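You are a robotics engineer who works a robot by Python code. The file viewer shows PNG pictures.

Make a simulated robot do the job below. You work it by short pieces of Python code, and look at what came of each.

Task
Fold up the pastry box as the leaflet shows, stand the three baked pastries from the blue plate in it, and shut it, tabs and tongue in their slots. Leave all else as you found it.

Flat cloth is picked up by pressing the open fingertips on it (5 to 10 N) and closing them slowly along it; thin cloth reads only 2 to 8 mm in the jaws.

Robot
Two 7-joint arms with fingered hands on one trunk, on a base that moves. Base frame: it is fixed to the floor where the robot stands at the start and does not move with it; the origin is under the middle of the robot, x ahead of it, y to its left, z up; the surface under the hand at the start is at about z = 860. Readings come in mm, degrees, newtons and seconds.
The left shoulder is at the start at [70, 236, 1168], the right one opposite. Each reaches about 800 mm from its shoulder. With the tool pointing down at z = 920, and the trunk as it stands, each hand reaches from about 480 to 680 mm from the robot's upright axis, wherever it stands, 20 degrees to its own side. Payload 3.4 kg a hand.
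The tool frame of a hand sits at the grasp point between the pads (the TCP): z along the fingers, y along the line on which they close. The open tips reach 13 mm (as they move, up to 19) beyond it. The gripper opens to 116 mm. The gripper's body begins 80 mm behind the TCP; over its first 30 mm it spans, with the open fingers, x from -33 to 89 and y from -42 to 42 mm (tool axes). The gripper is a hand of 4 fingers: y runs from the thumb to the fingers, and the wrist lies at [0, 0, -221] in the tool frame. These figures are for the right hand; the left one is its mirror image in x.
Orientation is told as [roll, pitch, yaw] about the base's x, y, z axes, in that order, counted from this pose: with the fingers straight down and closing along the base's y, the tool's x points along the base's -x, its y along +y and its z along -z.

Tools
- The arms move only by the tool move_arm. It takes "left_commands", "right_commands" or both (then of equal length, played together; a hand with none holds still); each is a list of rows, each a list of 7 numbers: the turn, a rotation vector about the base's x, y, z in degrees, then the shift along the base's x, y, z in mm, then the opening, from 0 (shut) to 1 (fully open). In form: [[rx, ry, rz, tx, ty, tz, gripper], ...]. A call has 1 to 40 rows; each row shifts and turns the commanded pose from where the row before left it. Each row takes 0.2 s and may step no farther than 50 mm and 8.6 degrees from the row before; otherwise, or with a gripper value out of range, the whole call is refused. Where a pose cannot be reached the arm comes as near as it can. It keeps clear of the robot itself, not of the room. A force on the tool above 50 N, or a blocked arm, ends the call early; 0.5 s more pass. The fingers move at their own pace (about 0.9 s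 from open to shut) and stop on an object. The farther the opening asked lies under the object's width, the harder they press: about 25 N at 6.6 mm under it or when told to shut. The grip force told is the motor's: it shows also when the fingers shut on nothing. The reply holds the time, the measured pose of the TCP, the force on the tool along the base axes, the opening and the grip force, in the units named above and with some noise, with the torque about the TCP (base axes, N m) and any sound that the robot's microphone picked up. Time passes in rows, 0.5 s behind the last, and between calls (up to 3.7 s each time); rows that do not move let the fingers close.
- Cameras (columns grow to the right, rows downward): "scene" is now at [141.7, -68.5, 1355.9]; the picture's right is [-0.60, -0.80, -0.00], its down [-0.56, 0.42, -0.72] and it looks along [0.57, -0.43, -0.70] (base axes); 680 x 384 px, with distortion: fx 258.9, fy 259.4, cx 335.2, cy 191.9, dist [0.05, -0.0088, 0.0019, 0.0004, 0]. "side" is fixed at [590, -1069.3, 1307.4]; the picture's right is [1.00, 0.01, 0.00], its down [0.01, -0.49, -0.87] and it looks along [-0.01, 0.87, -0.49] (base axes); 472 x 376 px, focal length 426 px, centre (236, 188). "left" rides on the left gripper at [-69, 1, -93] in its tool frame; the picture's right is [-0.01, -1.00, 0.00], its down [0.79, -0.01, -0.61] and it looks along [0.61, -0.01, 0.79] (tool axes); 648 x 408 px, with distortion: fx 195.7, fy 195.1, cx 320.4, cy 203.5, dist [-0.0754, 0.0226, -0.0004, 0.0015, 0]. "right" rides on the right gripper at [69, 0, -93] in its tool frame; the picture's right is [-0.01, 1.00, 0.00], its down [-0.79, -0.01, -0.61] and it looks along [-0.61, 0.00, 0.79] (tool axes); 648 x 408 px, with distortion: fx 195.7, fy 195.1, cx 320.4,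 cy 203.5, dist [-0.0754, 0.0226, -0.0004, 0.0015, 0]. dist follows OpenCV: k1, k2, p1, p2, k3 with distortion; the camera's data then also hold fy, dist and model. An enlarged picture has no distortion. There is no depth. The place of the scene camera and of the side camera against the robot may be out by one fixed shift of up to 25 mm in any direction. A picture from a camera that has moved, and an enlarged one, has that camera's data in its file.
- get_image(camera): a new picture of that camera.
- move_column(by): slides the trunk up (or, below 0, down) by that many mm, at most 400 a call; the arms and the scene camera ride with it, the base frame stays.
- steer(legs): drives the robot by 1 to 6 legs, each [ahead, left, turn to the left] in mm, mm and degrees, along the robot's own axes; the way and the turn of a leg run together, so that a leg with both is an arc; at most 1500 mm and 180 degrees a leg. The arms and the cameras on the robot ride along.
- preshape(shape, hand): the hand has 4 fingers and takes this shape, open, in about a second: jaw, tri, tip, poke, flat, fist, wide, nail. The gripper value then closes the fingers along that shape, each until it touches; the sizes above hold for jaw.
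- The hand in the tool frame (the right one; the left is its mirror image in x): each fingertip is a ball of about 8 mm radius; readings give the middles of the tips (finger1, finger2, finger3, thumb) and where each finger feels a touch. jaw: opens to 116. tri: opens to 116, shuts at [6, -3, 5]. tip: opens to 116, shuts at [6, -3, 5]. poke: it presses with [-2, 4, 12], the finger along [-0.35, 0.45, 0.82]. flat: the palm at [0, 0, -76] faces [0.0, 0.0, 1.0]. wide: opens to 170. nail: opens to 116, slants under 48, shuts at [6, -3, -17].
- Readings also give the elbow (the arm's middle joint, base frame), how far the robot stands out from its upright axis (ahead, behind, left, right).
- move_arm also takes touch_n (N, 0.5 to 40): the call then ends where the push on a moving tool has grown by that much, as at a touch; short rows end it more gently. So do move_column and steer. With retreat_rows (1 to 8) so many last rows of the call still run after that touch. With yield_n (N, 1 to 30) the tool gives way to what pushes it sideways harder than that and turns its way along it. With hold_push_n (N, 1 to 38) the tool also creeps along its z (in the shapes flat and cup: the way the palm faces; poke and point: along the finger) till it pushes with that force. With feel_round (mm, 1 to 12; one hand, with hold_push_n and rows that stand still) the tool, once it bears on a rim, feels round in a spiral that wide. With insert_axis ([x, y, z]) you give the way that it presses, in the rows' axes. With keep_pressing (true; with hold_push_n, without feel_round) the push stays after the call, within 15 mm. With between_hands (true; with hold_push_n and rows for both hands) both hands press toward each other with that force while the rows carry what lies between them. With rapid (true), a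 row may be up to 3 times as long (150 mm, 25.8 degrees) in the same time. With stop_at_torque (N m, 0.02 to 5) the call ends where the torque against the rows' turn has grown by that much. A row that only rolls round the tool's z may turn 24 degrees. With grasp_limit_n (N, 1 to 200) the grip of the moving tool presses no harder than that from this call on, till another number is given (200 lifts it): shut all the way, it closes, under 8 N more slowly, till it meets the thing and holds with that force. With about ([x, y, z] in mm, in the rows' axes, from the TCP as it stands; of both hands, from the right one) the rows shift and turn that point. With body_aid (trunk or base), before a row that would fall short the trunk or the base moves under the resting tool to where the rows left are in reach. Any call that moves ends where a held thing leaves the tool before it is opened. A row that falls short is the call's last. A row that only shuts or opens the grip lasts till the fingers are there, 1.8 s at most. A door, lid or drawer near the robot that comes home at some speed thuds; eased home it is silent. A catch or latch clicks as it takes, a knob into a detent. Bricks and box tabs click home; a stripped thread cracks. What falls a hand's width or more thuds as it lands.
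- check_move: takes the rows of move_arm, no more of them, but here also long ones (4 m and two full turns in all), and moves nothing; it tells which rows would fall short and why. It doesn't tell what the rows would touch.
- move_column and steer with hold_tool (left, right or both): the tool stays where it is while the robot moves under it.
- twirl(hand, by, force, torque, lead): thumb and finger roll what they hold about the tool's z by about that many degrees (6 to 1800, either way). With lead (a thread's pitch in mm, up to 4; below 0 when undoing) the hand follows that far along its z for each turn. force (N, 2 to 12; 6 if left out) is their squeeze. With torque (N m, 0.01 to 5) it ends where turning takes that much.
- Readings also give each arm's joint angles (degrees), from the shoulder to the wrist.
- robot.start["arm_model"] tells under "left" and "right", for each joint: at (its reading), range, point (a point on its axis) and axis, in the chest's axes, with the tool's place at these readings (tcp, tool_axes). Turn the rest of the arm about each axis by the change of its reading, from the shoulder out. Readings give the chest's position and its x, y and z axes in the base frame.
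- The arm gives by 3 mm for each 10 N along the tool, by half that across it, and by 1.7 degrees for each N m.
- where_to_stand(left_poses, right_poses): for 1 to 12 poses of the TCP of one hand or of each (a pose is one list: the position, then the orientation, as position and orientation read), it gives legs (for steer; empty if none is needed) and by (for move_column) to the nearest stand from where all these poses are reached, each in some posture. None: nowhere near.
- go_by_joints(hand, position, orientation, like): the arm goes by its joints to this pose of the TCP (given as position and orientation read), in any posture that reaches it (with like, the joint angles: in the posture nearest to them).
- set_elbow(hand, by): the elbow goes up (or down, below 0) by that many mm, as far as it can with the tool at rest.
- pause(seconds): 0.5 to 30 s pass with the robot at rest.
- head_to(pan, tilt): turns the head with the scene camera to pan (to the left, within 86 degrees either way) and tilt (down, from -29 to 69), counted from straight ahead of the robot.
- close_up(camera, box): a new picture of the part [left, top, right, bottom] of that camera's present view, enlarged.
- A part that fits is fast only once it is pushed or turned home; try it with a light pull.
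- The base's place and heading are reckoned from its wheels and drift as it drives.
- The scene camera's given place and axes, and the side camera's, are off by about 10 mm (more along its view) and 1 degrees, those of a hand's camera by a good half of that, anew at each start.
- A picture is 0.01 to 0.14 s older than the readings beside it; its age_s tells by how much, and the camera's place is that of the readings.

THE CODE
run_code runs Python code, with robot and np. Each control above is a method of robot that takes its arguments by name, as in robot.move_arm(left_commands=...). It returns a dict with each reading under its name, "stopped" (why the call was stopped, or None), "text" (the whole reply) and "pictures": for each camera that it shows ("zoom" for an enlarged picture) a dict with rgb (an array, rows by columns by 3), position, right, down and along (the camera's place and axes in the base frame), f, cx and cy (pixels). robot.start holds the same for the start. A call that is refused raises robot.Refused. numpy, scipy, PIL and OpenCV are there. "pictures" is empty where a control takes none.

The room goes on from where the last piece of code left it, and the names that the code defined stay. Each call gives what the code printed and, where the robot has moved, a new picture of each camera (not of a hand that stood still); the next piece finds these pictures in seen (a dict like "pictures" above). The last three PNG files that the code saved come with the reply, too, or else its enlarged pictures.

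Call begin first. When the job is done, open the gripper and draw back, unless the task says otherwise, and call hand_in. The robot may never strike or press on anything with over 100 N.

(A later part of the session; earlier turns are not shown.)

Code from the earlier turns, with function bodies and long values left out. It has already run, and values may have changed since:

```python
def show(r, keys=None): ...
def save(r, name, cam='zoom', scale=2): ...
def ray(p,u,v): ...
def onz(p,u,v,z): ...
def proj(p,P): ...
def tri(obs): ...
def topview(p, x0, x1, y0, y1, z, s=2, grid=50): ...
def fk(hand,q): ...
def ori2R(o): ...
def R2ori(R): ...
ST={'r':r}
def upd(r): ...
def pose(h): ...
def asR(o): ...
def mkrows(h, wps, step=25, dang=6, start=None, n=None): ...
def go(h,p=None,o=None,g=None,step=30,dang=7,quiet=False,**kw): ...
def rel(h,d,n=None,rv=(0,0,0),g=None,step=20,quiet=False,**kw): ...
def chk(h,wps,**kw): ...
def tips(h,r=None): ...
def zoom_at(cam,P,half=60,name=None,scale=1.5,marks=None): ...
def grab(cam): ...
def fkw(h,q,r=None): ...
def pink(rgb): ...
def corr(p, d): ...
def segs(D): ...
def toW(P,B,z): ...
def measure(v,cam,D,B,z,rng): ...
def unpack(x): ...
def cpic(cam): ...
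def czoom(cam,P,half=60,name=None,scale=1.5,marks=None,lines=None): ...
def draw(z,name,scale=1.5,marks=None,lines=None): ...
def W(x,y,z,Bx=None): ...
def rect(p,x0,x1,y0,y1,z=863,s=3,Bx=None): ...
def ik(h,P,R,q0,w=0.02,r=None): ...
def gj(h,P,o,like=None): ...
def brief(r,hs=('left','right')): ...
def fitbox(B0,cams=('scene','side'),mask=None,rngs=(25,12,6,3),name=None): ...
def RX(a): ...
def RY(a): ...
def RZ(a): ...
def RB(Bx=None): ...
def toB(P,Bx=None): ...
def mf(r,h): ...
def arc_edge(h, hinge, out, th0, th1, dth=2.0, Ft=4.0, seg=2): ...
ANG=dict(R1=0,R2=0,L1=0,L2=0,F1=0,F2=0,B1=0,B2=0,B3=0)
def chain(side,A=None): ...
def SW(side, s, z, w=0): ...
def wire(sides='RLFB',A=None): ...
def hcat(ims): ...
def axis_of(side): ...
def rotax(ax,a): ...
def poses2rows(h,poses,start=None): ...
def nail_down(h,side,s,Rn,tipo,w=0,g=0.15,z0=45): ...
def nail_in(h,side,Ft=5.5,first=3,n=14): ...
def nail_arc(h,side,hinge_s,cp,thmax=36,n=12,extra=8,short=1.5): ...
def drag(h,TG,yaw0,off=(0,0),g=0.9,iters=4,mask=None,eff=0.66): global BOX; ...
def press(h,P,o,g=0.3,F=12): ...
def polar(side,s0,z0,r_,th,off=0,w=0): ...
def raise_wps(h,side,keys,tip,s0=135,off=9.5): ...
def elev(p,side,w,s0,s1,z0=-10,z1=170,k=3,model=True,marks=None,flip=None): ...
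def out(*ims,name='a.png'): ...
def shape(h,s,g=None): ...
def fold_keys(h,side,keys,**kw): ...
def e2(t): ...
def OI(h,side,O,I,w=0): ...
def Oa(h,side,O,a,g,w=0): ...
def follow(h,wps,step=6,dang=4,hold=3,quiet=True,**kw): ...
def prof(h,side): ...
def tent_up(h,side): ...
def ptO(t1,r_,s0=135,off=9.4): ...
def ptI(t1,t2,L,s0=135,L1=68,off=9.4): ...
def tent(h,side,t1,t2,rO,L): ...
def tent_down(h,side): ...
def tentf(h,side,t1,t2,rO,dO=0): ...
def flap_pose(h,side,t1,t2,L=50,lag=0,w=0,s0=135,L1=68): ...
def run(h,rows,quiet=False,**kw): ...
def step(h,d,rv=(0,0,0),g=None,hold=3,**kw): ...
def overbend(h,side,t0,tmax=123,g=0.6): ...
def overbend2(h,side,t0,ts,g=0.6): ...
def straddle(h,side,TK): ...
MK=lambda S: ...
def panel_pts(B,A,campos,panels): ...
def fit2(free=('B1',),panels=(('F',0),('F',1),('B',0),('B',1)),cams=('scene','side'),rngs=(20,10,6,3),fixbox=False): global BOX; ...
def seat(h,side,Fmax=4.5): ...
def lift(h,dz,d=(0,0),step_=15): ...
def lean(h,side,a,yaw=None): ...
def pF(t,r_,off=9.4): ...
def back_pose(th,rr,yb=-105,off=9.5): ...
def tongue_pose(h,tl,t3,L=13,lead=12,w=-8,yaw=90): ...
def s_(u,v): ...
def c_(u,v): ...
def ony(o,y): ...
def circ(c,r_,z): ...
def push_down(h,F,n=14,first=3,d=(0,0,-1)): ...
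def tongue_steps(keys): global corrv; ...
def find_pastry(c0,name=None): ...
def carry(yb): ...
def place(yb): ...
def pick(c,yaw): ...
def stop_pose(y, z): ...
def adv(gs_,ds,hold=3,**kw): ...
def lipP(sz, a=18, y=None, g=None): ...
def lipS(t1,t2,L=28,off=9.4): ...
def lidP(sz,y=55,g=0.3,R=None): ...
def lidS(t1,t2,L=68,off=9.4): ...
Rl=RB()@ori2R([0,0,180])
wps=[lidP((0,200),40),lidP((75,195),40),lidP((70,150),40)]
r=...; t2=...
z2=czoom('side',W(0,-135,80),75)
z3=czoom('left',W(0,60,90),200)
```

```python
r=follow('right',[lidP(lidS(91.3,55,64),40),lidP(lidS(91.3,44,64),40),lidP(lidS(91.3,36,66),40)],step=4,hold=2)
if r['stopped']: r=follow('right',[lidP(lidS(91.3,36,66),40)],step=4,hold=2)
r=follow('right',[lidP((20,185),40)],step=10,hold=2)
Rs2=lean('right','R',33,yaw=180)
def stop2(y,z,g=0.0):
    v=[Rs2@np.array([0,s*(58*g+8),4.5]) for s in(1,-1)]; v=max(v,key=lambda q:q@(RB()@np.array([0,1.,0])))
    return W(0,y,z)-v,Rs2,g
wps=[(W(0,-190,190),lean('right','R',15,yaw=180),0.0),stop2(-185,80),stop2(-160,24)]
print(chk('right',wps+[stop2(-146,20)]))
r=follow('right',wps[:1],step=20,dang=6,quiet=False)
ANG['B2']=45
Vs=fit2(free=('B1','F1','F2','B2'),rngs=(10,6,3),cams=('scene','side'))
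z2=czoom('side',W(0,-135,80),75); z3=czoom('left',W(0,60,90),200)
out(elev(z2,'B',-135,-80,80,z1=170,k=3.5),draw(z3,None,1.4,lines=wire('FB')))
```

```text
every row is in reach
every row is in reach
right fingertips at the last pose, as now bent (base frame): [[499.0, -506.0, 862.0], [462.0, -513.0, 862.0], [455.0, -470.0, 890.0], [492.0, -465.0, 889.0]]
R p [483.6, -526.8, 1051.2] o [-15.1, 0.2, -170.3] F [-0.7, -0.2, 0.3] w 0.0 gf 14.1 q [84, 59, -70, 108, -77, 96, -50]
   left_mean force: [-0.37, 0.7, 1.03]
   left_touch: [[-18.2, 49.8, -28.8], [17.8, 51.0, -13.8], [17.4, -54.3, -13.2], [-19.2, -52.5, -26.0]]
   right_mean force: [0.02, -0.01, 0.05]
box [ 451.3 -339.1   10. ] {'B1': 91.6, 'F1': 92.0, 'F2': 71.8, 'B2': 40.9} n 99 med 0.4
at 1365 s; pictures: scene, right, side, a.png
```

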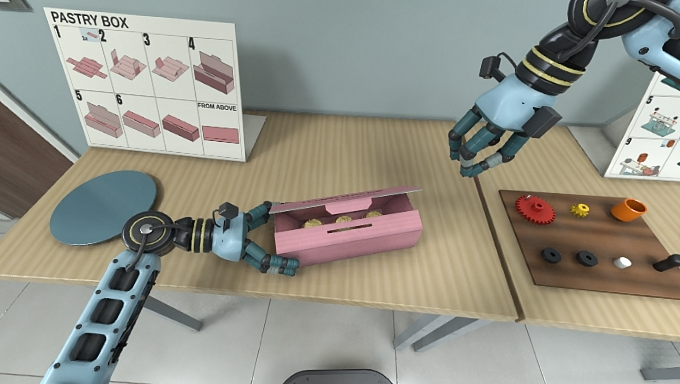

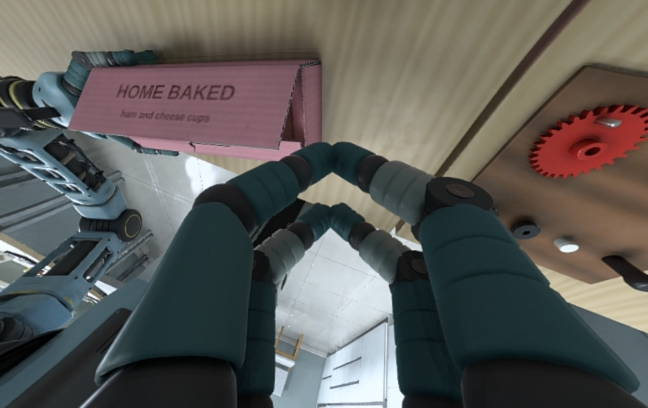

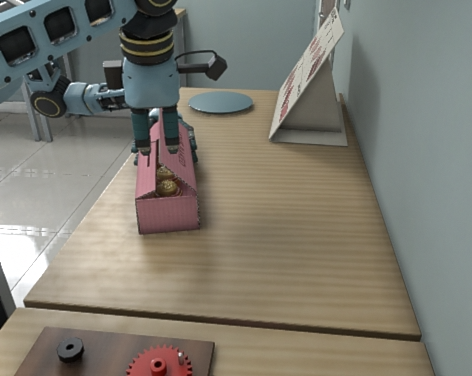

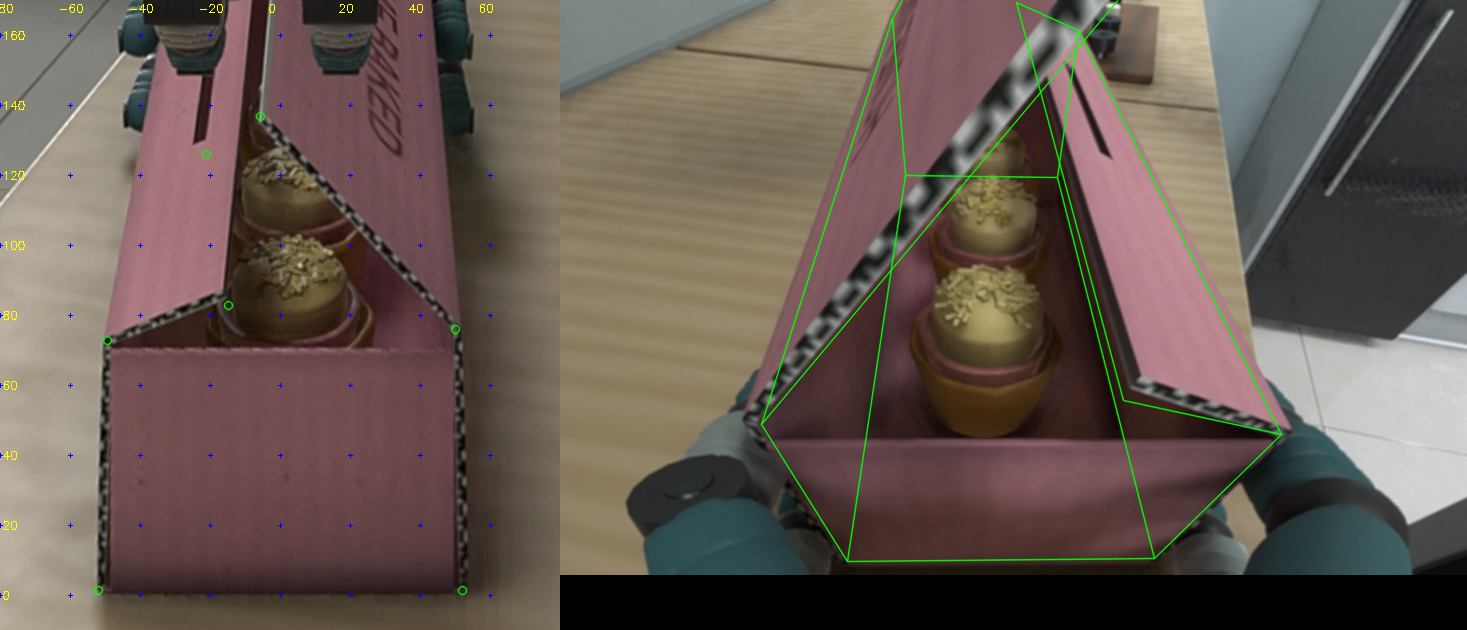

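```python
ANG['F2']=66
r=follow('right',wps[1:],step=12,dang=6,quiet=True)
r=follow('right',[stop2(-146.0,21)],step=3,quiet=False)
print(toB(tips('right')).round(1).tolist())
r=adv([0.65,0.68,0.70,0.72,0.74,0.76,0.78,0.80],[0,0,0,0,-0.5,-0.5,-0.5,-0.5],hold=2)
r=adv([0.82,0.84,0.86,0.88,0.90,0.92,0.94,0.96,0.98,1.0],[-0.8]*10,hold=3)
z1=czoom('scene',W(0,0,50),150); z3=czoom('left',W(0,135,30),260)
out(draw(z1,None,0.9,lines=wire('')),draw(z3,None,0.9,lines=wire('')))
```

```text
R p [477.8, -492.4, 882.4] o [-33.1, -0.1, -170.3] F [0.6, -0.7, 0.1] w 0.0 gf 14.3 q [62, 61, -77, 102, -75, 66, -68]
   left_mean force: [-0.69, 0.91, 1.02]
   left_touch: [[-18.8, 49.8, -27.6], [18.1, 50.5, -13.8], [18.7, -53.6, -12.1], [-19.5, -53.7, -25.5]]
   right_mean force: [0.19, -0.18, 0.11]
   right_touch: [-, -, [-19.5, -40.2, -28.9], -]
[[18.7, -158.2, 15.7], [-19.3, -158.0, 16.0], [-19.7, -149.8, 22.3], [18.2, -149.0, 21.3]]
L p [433.3, -222.9, 894.0] o [0.0, -70.1, -80.7] F [-0.8, 4.0, 1.4] w 107.6 gf 3.2 q [-9, 24, -1, 112, -90, 76, -162]
   left_mean force: [-0.76, 1.4, 0.26]
   left_touch: [[-19.1, 52.1, -24.3], [17.3, 52.0, -10.2], [16.7, -53.4, -10.6], [-19.1, -54.1, -23.2]]
   right_mean force: [0.15, -0.87, -0.16]
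   right_touch: [-, -, [-19.1, -40.7, -27.4], [18.7, -40.7, -29.8]]
[[66.8, 107.2, 50.4], [64.8, 119.1, 14.1], [-59.1, 120.1, 14.1], [-64.4, 110.4, 49.7]]
L p [433.4, -217.2, 894.5] o [-0.1, -70.0, -80.7] F [0.2, -0.3, 0.2] w 166.4 gf 0.0 q [-9, 25, 0, 112, -89, 77, -163]
   left_mean force: [-0.02, 0.06, -0.05]
   right_mean force: [0.59, -0.39, 0.09]
   right_touch: [-, -, -, [19.4, -42.5, -29.2]]
[[97.7, 128.9, 57.0], [96.2, 140.6, 21.5], [-91.0, 144.3, 21.4], [-87.3, 128.3, 55.4]]
at 1380 s; pictures: scene, right, left, side, a.png
```

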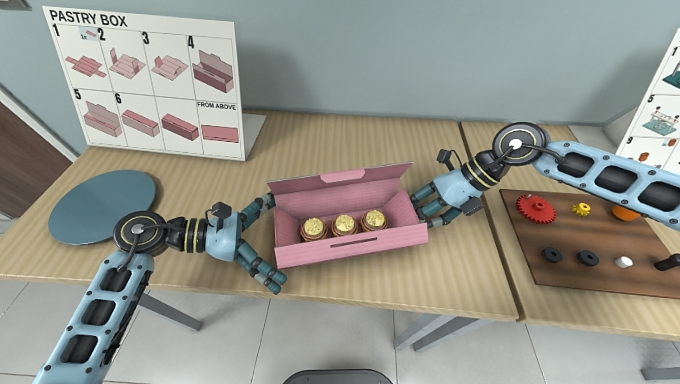

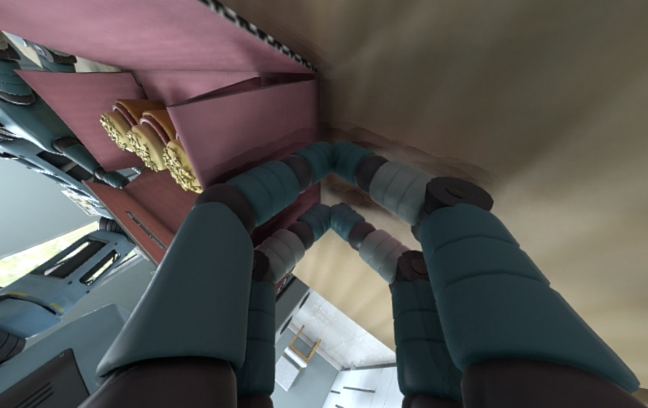

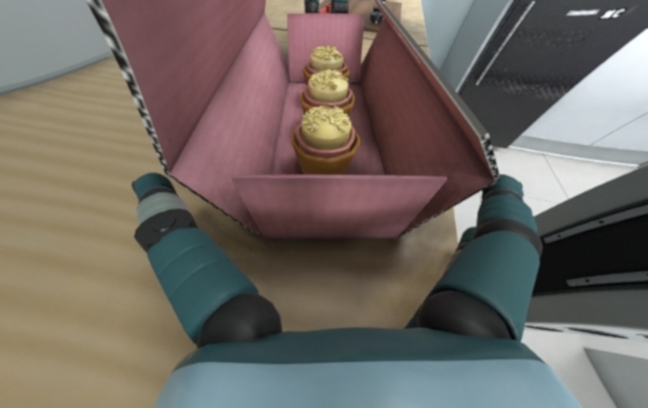

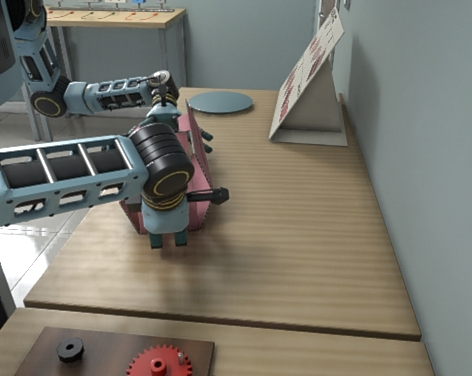

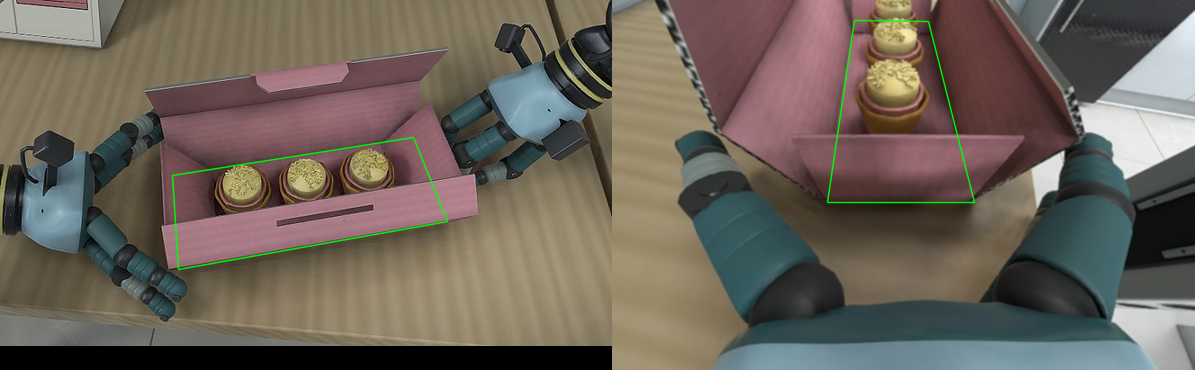

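```python
r=rel('left',RB()@np.array([0,50,12]),n=8,quiet=True)
r=follow('right',[stop2(-175,30),stop2(-200,120),(W(-50,-170,200),lean('right','R',10,yaw=150),0.2),(W(-70,-100,190),lean('right','F',18),0.2)],step=15,dang=6,quiet=False)
ANG.update(B1=66,F1=67,F2=66,B2=41)
Vs=fit2(free=('B1','F1','F2','B2'),rngs=(12,8,5,3),cams=('scene','side','left'))
z2=czoom('side',W(0,-135,80),80); z1=czoom('scene',W(0,0,30),100); z3=czoom('right',W(0,0,10),150)
out(elev(z2,'B',-135,-110,110,z1=170,k=2.5),draw(z1,None,1.0,lines=wire('FB')),draw(z3,None,1.0))
```

```text
R p [400.5, -446.5, 1050.4] o [-17.9, 0.1, 100.5] F [-0.9, -0.3, 0.2] w 23.5 gf 0.1 q [94, 52, -76, 140, -93, 96, 77]
   left_mean force: [-0.04, 0.04, -0.05]
   right_mean force: [-0.17, 0.03, -0.4]
box [ 451.5 -339.3    9.9] {'B1': 67.3, 'F1': 70.0, 'F2': 69.6, 'B2': 44.3} n 146 med 0.45
at 1389 s; pictures: scene, right, left, side, a.png
```

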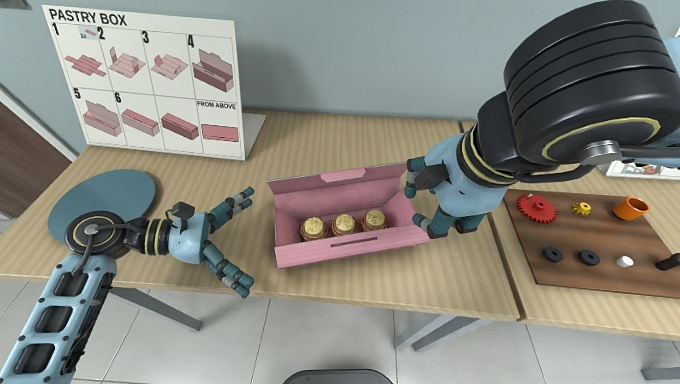

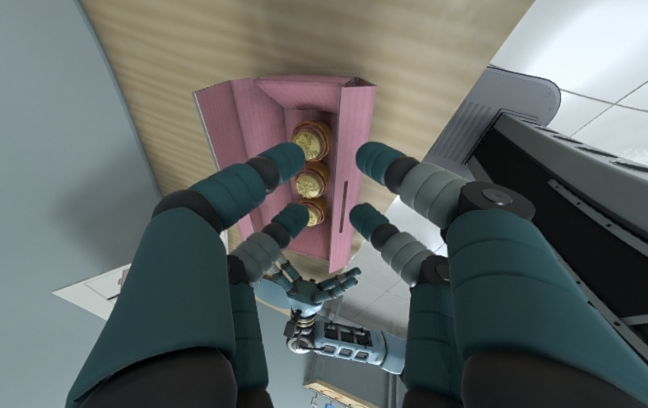

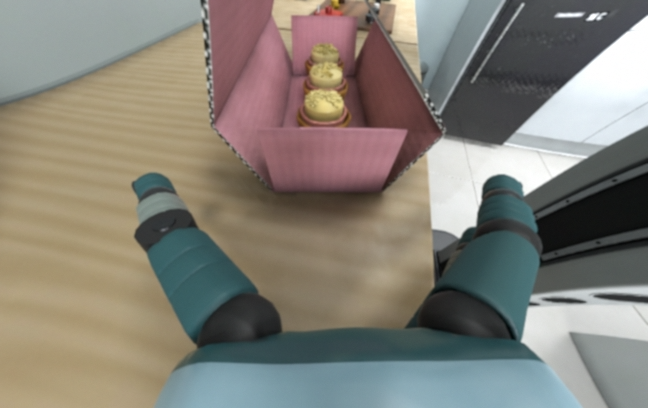

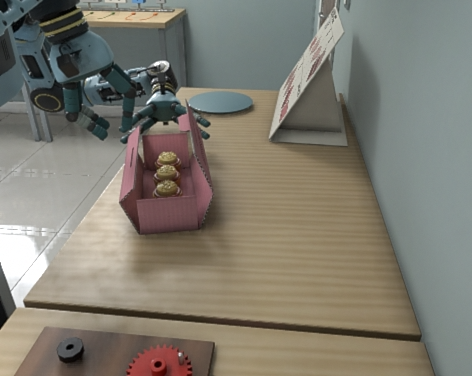

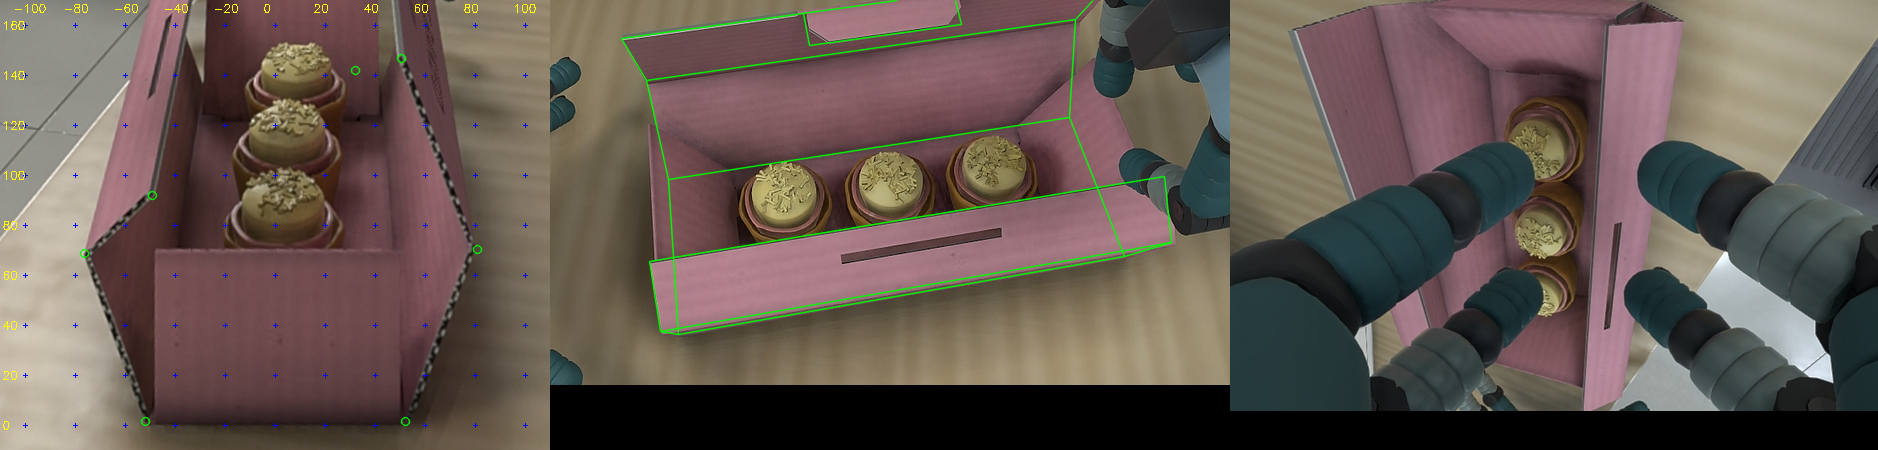

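```python
Rl=RB()@ori2R([0,0,180])
def lip2(sz,y=0,g=0.75):
    outw=axis_of('F')[1]
    v=[Rl@np.array([s*19,0,4.5]) for s in(1,-1)]; v=min(v,key=lambda q:q@outw)
    return SW('F',sz[0],sz[1],y)-v,Rl,g
def inner(h='right'):
    T=toB(tips(h)); i=np.argsort(-T[:,0])[:2]; return np.array([-T[i,0].mean(),T[i,2].mean()]).round(1)
wps=[lip2((60,180),-30,0.5),lip2((59,125)),lip2((59,102))]
print(chk('right',wps+[lip2((63,73))]), lipS(70,69,31))
r=follow('right',wps,step=12,dang=7,quiet=False); print(inner())
for sz in ((59,96),(59.5,91),(60.5,86),(62,82)):
    r=follow('right',[lip2(sz)],step=1.5,hold=3)
    print(sz,inner(),'R',(mf(r,'right')@RB()).round(1),r.get('right_touch'))
    if r['stopped'] or np.linalg.norm(mf(r,'right'))>12: break
ANG.update(F1=64,F2=100)
z2=czoom('side',W(-30,-135,60),60); z3=czoom('left',W(-50,100,70),130)
out(elev(z2,'B',-135,-110,20,z1=120,k=4.5,marks=tips('right')),draw(z3,None,1.3))
```

```text
every row is in reach
every row is in reach
right fingertips at the last pose, as now bent (base frame): [[393.0, -372.0, 932.0], [355.0, -378.0, 932.0], [349.0, -340.0, 932.0], [386.0, -332.0, 933.0]] [59.22539813 96.12012234]
R p [374.5, -352.9, 964.9] o [0.2, 0.0, -170.3] F [1.5, 0.8, -0.8] w 87.3 gf 0.1 q [85, 27, -86, 121, -93, 94, -5]
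   left_mean force: [-0.22, 0.05, -0.04]
   right_mean force: [0.38, 0.12, -0.1]
[59.1 99.7]
(59, 96) [59.1 94.6] R [ 0.  -0.1 -0.1] None
(59.5, 91) [59.9 92.9] R [-0.4  0.2  1.4] [[23.1, 58.3, 11.6], None, None, None]
(60.5, 86) [61.  87.1] R [-0.5  0.3  4.3] [[22.8, 56.4, 12.4], None, None, [23.3, -57.9, 11.8]]
(62, 82) [62.2 81.7] R [-0.7 -1.2  6.2] [[23.3, 49.9, 12.8], None, None, [23.1, -49.0, 13.3]]
at 1401 s; pictures: scene, right, side, a.png
```

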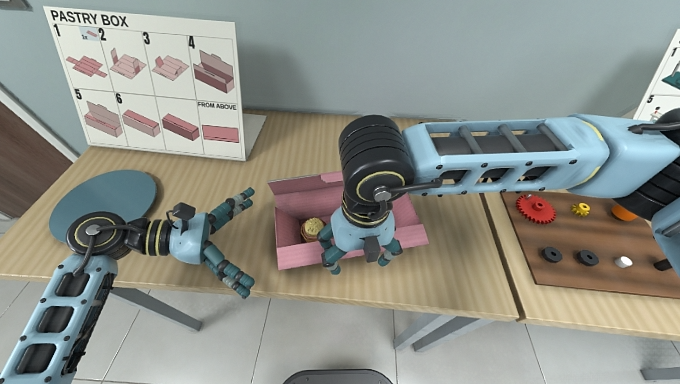

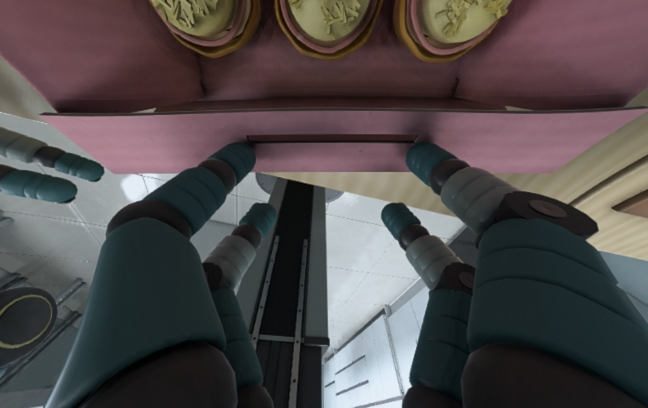

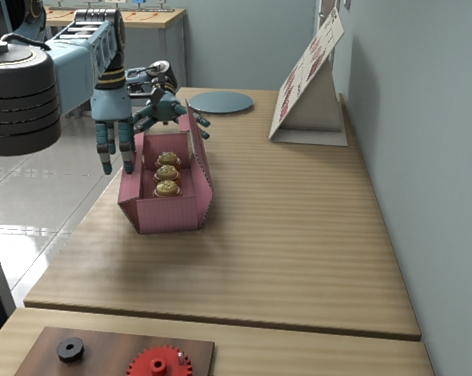

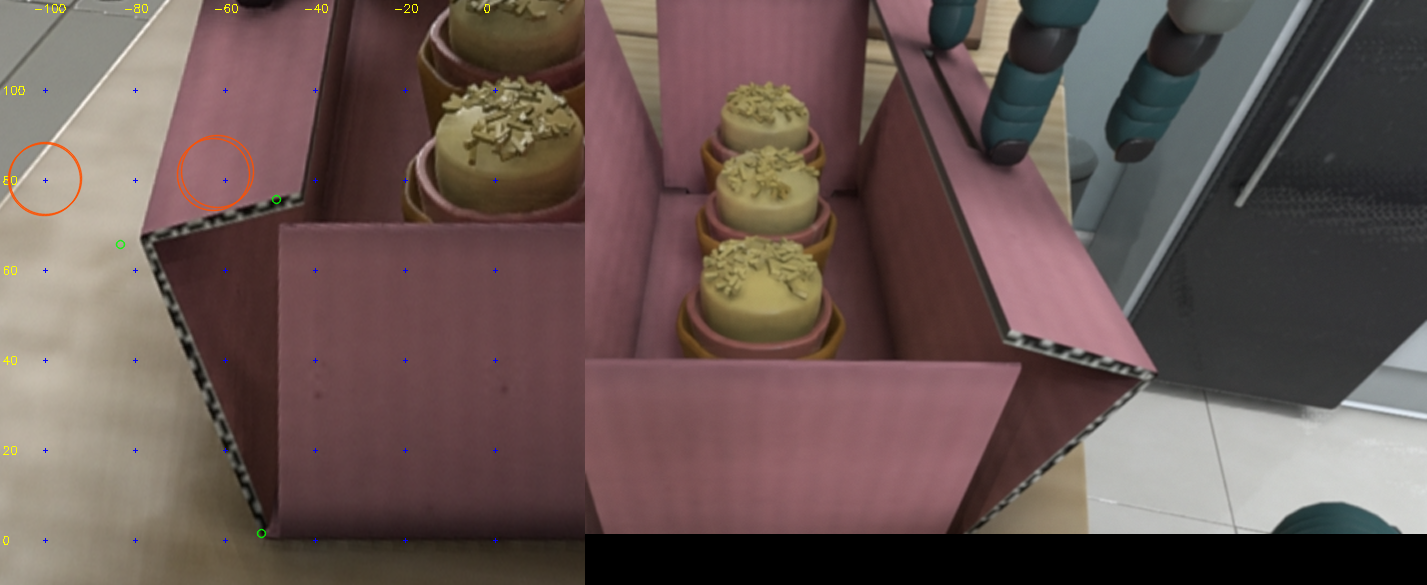

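```python
for sz in ((65,80.7),(68,79.2),(71,77.5)):
    r=follow('right',[lip2(sz)],step=1.2,hold=3)
    print(sz,inner(),'R',(mf(r,'right')@RB()).round(1),r.get('right_touch'))
    if r['stopped'] or np.linalg.norm(mf(r,'right'))>13: break
ANG.update(F1=60,F2=106)
z2=czoom('side',W(-30,-135,60),60); z3=czoom('left',W(-50,100,70),130)
out(elev(z2,'B',-135,-120,20,z1=120,k=4.5,marks=tips('right')),draw(z3,None,1.3))
```

```text
(65, 80.7) [65.5 80.9] R [-0.7  2.7  6.4] [[22.7, 58.3, 12.3], None, None, None]
(68, 79.2) [69.  79.8] R [-1.1  1.8  6.1] [[23.1, 57.7, 11.6], None, None, [22.0, -56.7, 11.7]]
(71, 77.5) [70.1 76. ] R [-1.3 -0.4  7.1] [[22.8, 57.8, 12.3], None, None, [23.6, -57.0, 11.8]]
at 1406 s; pictures: scene, right, side, a.png
```

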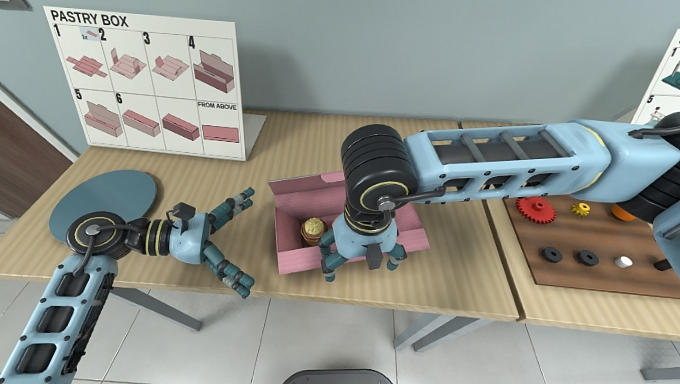

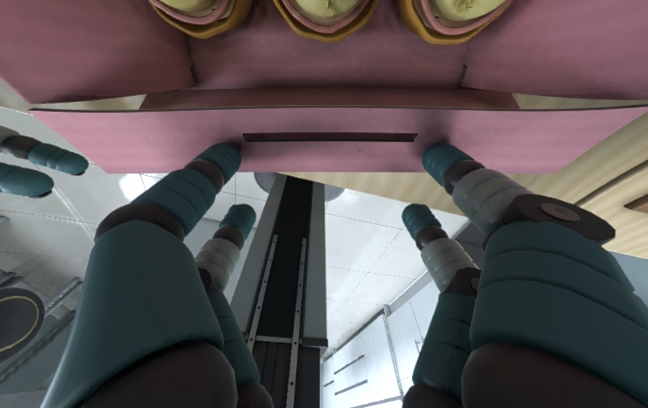

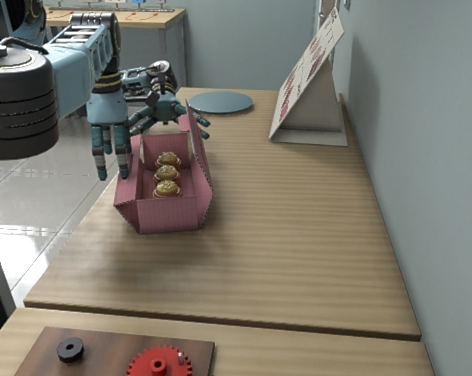

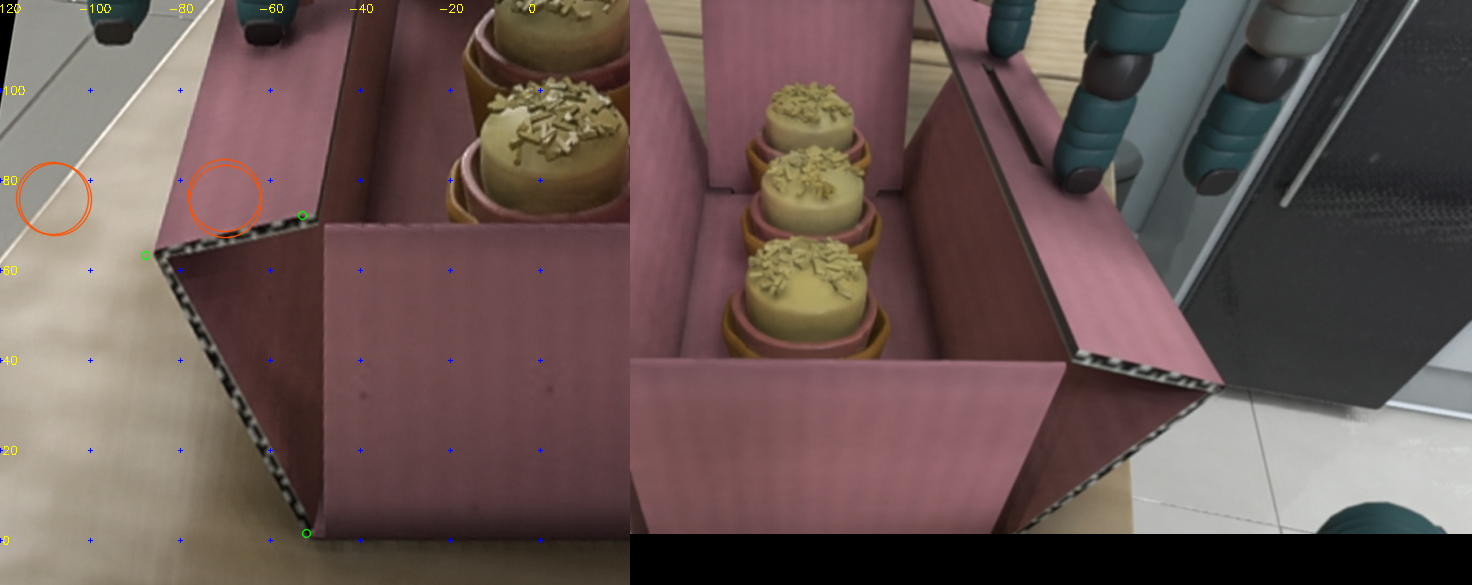

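```python
for sz in ((72.5,75),(73,72.8)):
    r=follow('right',[lip2(sz)],step=1.0,hold=3)
    print(sz,inner(),'R',(mf(r,'right')@RB()).round(1),r.get('right_touch'))
    if r['stopped'] or np.linalg.norm(mf(r,'right'))>13: break
ANG.update(F1=58.5,F2=115)
z2=czoom('side',W(-30,-135,60),60); z3=czoom('left',W(-50,100,70),130)
out(elev(z2,'B',-135,-120,20,z1=120,k=4.5,marks=tips('right')),draw(z3,None,1.3))
```

```text
(72.5, 75) [72. 74.] R [-1.2 -2.5  6.7] [[23.1, 59.5, 12.0], None, None, [22.9, -58.3, 11.4]]
(73, 72.8) [73.1 74.4] R [-1.2 -2.2  7.1] [[23.0, 56.9, 11.7], None, None, [23.0, -57.4, 12.0]]
at 1409 s; pictures: scene, right, side, a.png
```

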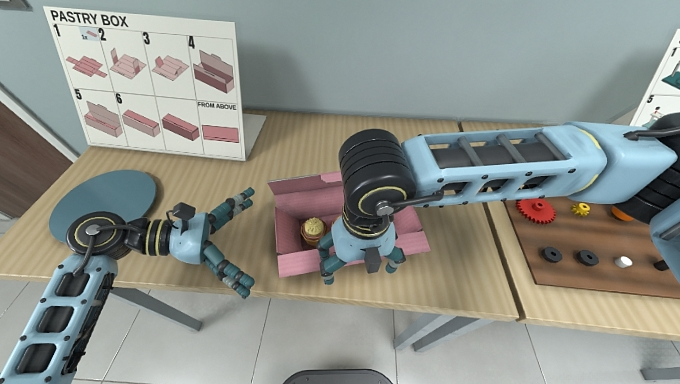

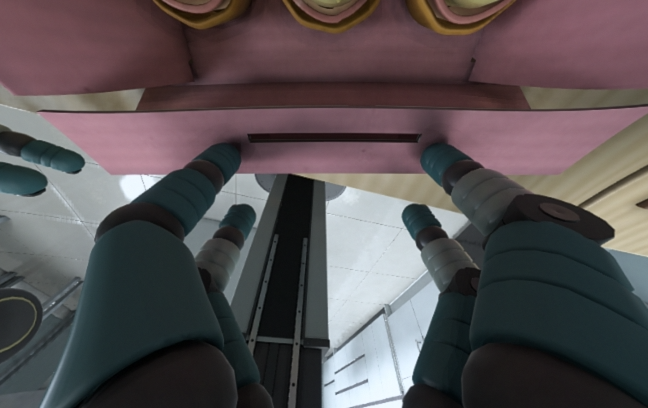

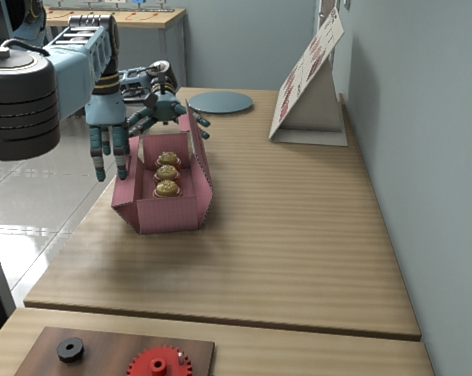

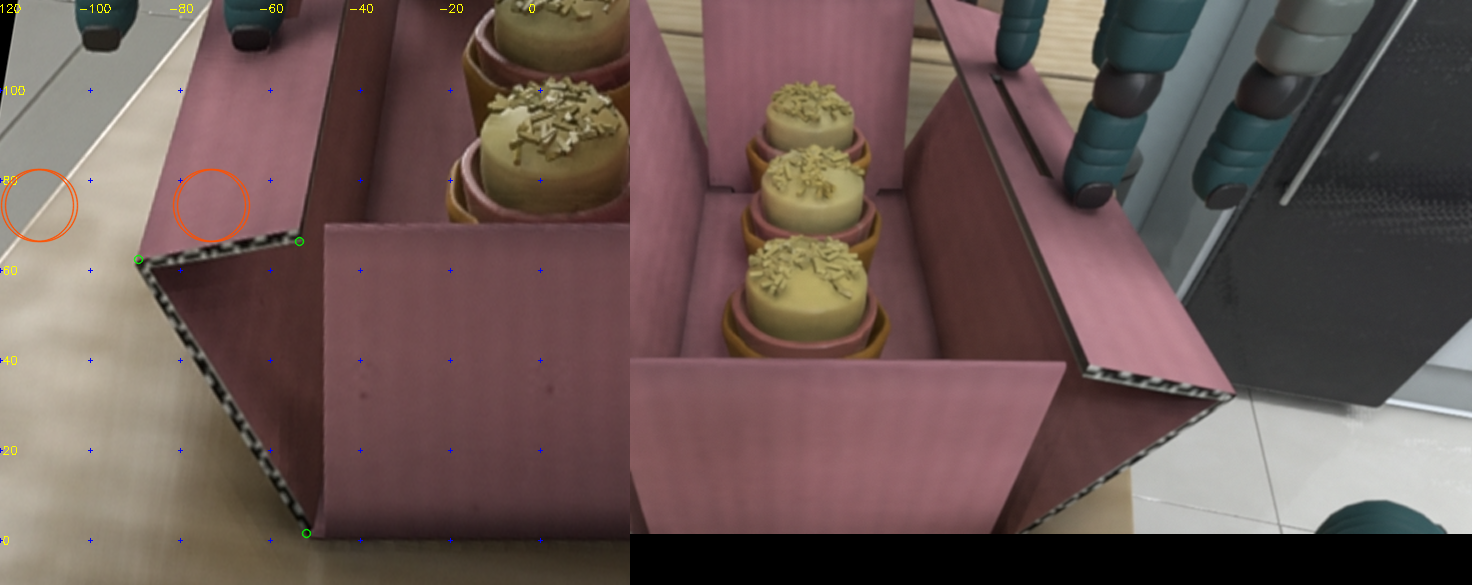

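```python
r=upd(robot.pause(seconds=2))
for sz in ((72,79),(70,86),(67,95),(65,115)):
    r=follow('right',[lip2(sz)],step=2,hold=1)
    if r['stopped']: r=follow('right',[lip2(sz)],step=2,hold=1)
    print(sz,inner(),'R',(np.array(r['right_ft_force'])@RB()).round(1))
r=follow('right',[lip2((65,150))],step=10,hold=2)
ANG.update(F1=67,F2=90)
Vs=fit2(free=('B1','F1','F2','B2'),rngs=(12,8,5,3),cams=('scene','side','left'))
z2=czoom('side',W(0,-135,80),80); z3=czoom('left',W(-50,100,70),130)
out(elev(z2,'B',-135,-110,110,z1=170,k=3.3),draw(z3,None,1.3,lines=wire('FB')))
```

```text
(72, 79) [71.2 77.1] R [-1.  -0.2  2.6]
(70, 86) [69.4 83.9] R [0.6 0.6 0.5]
(67, 95) [67.1 94.6] R [ 1.   0.5 -0.8]
(65, 115) [ 64.9 115.1] R [-0.  -0.1  0.5]
box [ 452.  -339.6   10. ] {'B1': 67.5, 'F1': 64.5, 'F2': 89.0, 'B2': 44.1} n 140 med 0.56
at 1420 s; pictures: scene, right, side, a.png
```

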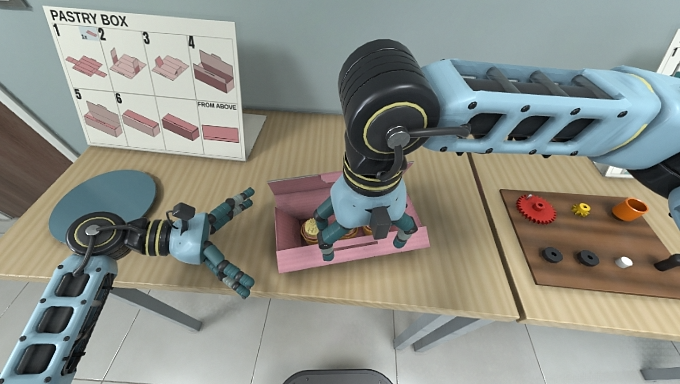

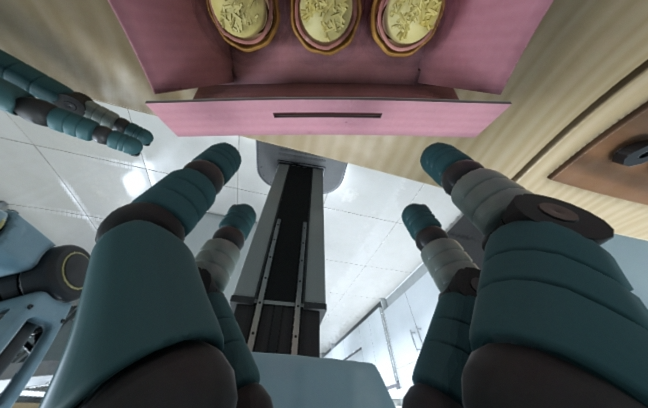

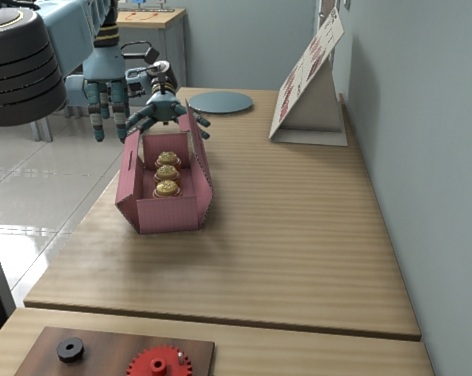

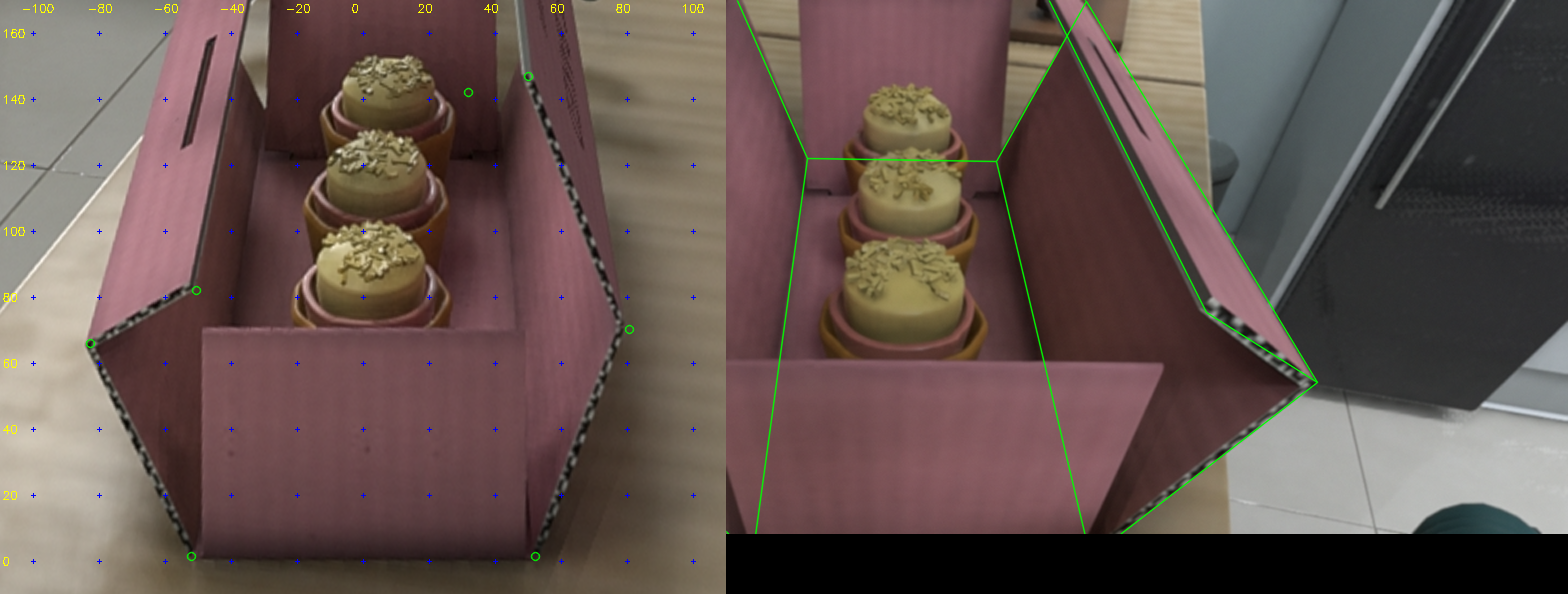

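```python
r=follow('right',[lip2((62,96))],step=8,hold=2)
for sz in ((62.5,88),(64,83),(66,78),(67.5,74),(68,71)):
    r=follow('right',[lip2(sz)],step=1.3,hold=2)
    print(sz,inner(),'R',(mf(r,'right')@RB()).round(1),r.get('right_touch'))
    if r['stopped'] or np.linalg.norm(mf(r,'right'))>12: break
ANG.update(F1=57,F2=119)
z2=czoom('side',W(-30,-135,60),60); z3=czoom('left',W(-50,100,70),130)
out(elev(z2,'B',-135,-120,20,z1=120,k=4.5,marks=tips('right')),draw(z3,None,1.3))
```

```text
(62.5, 88) [61.6 87.1] R [0.3 0.2 0.2] None
(64, 83) [63.9 82.7] R [-0.2  0.6  2. ] [[23.1, 57.5, 11.4], None, None, None]
(66, 78) [65.8 79.7] R [ 0.  -0.4  3.7] [[22.6, 57.8, 12.2], None, None, [22.5, -55.7, 11.8]]
(67.5, 74) [67.5 73.2] R [-0.4 -1.2  4.7] [[22.9, 57.1, 12.0], None, None, [23.5, -57.4, 12.3]]
(68, 71) [69.1 72.4] R [-0.5 -1.5  5.9] [[23.1, 57.4, 11.6], None, None, [23.3, -56.7, 11.0]]
at 1430 s; pictures: scene, right, side, a.png
```

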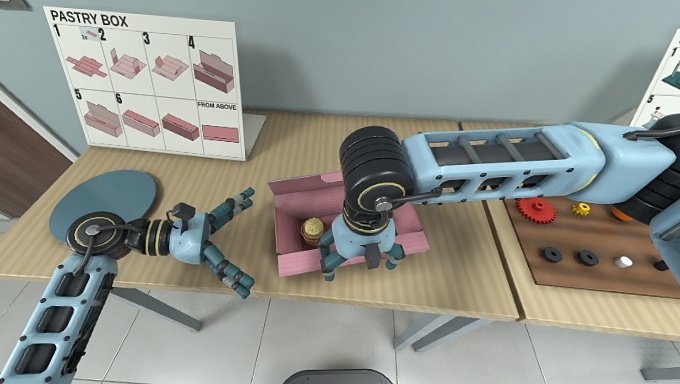

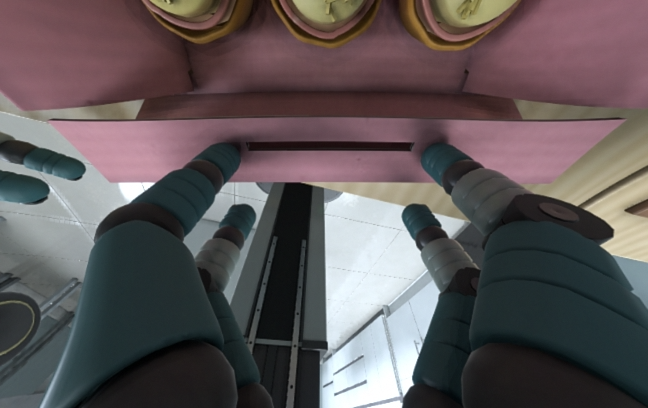

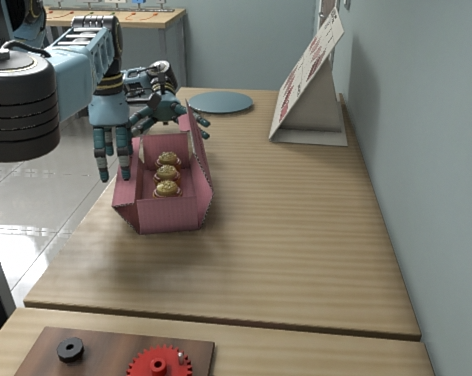

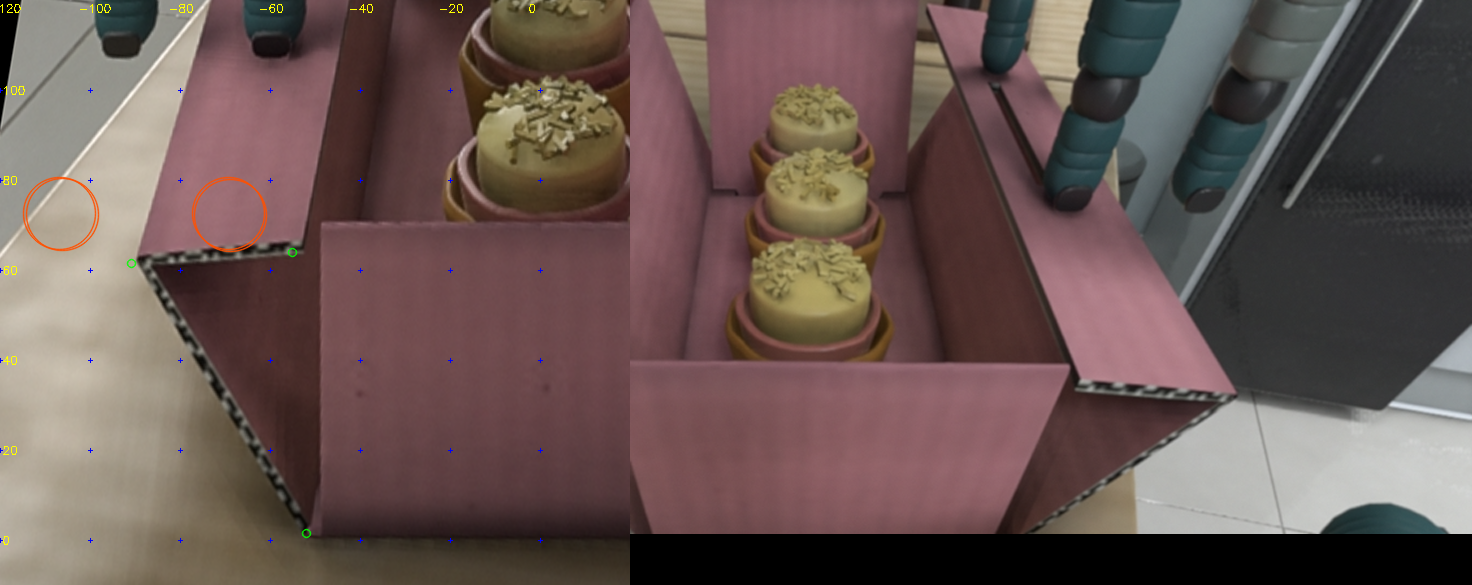

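```python
r=step('right',[0,0,-1.5],hold=12); print(inner(),(mf(r,'right')@RB()).round(1))
for sz in ((68,76),(66.5,83),(65,93),(65,115)):
    r=follow('right',[lip2(sz)],step=2,hold=1)
    if r['stopped']: r=follow('right',[lip2(sz)],step=2,hold=1)
r=follow('right',[lip2((65,185))],step=10,hold=2)
ANG.update(F1=64,F2=92)
Vs=fit2(free=('B1','F1','F2','B2'),rngs=(8,5,3),cams=('scene','side','left'))
z2=czoom('side',W(0,-135,80),80); z3=czoom('left',W(-50,100,70),130)
out(elev(z2,'B',-135,-110,110,z1=170,k=3.3),draw(z3,None,1.3,lines=wire('FB')))
```

```text
[68.  70.7] [-0.6 -1.7  5.9]
box [ 452.6 -339.9   10.1] {'B1': 68.2, 'F1': 64.0, 'F2': 93.0, 'B2': 43.2} n 138 med 0.49
at 1441 s; pictures: scene, right, side, a.png
```

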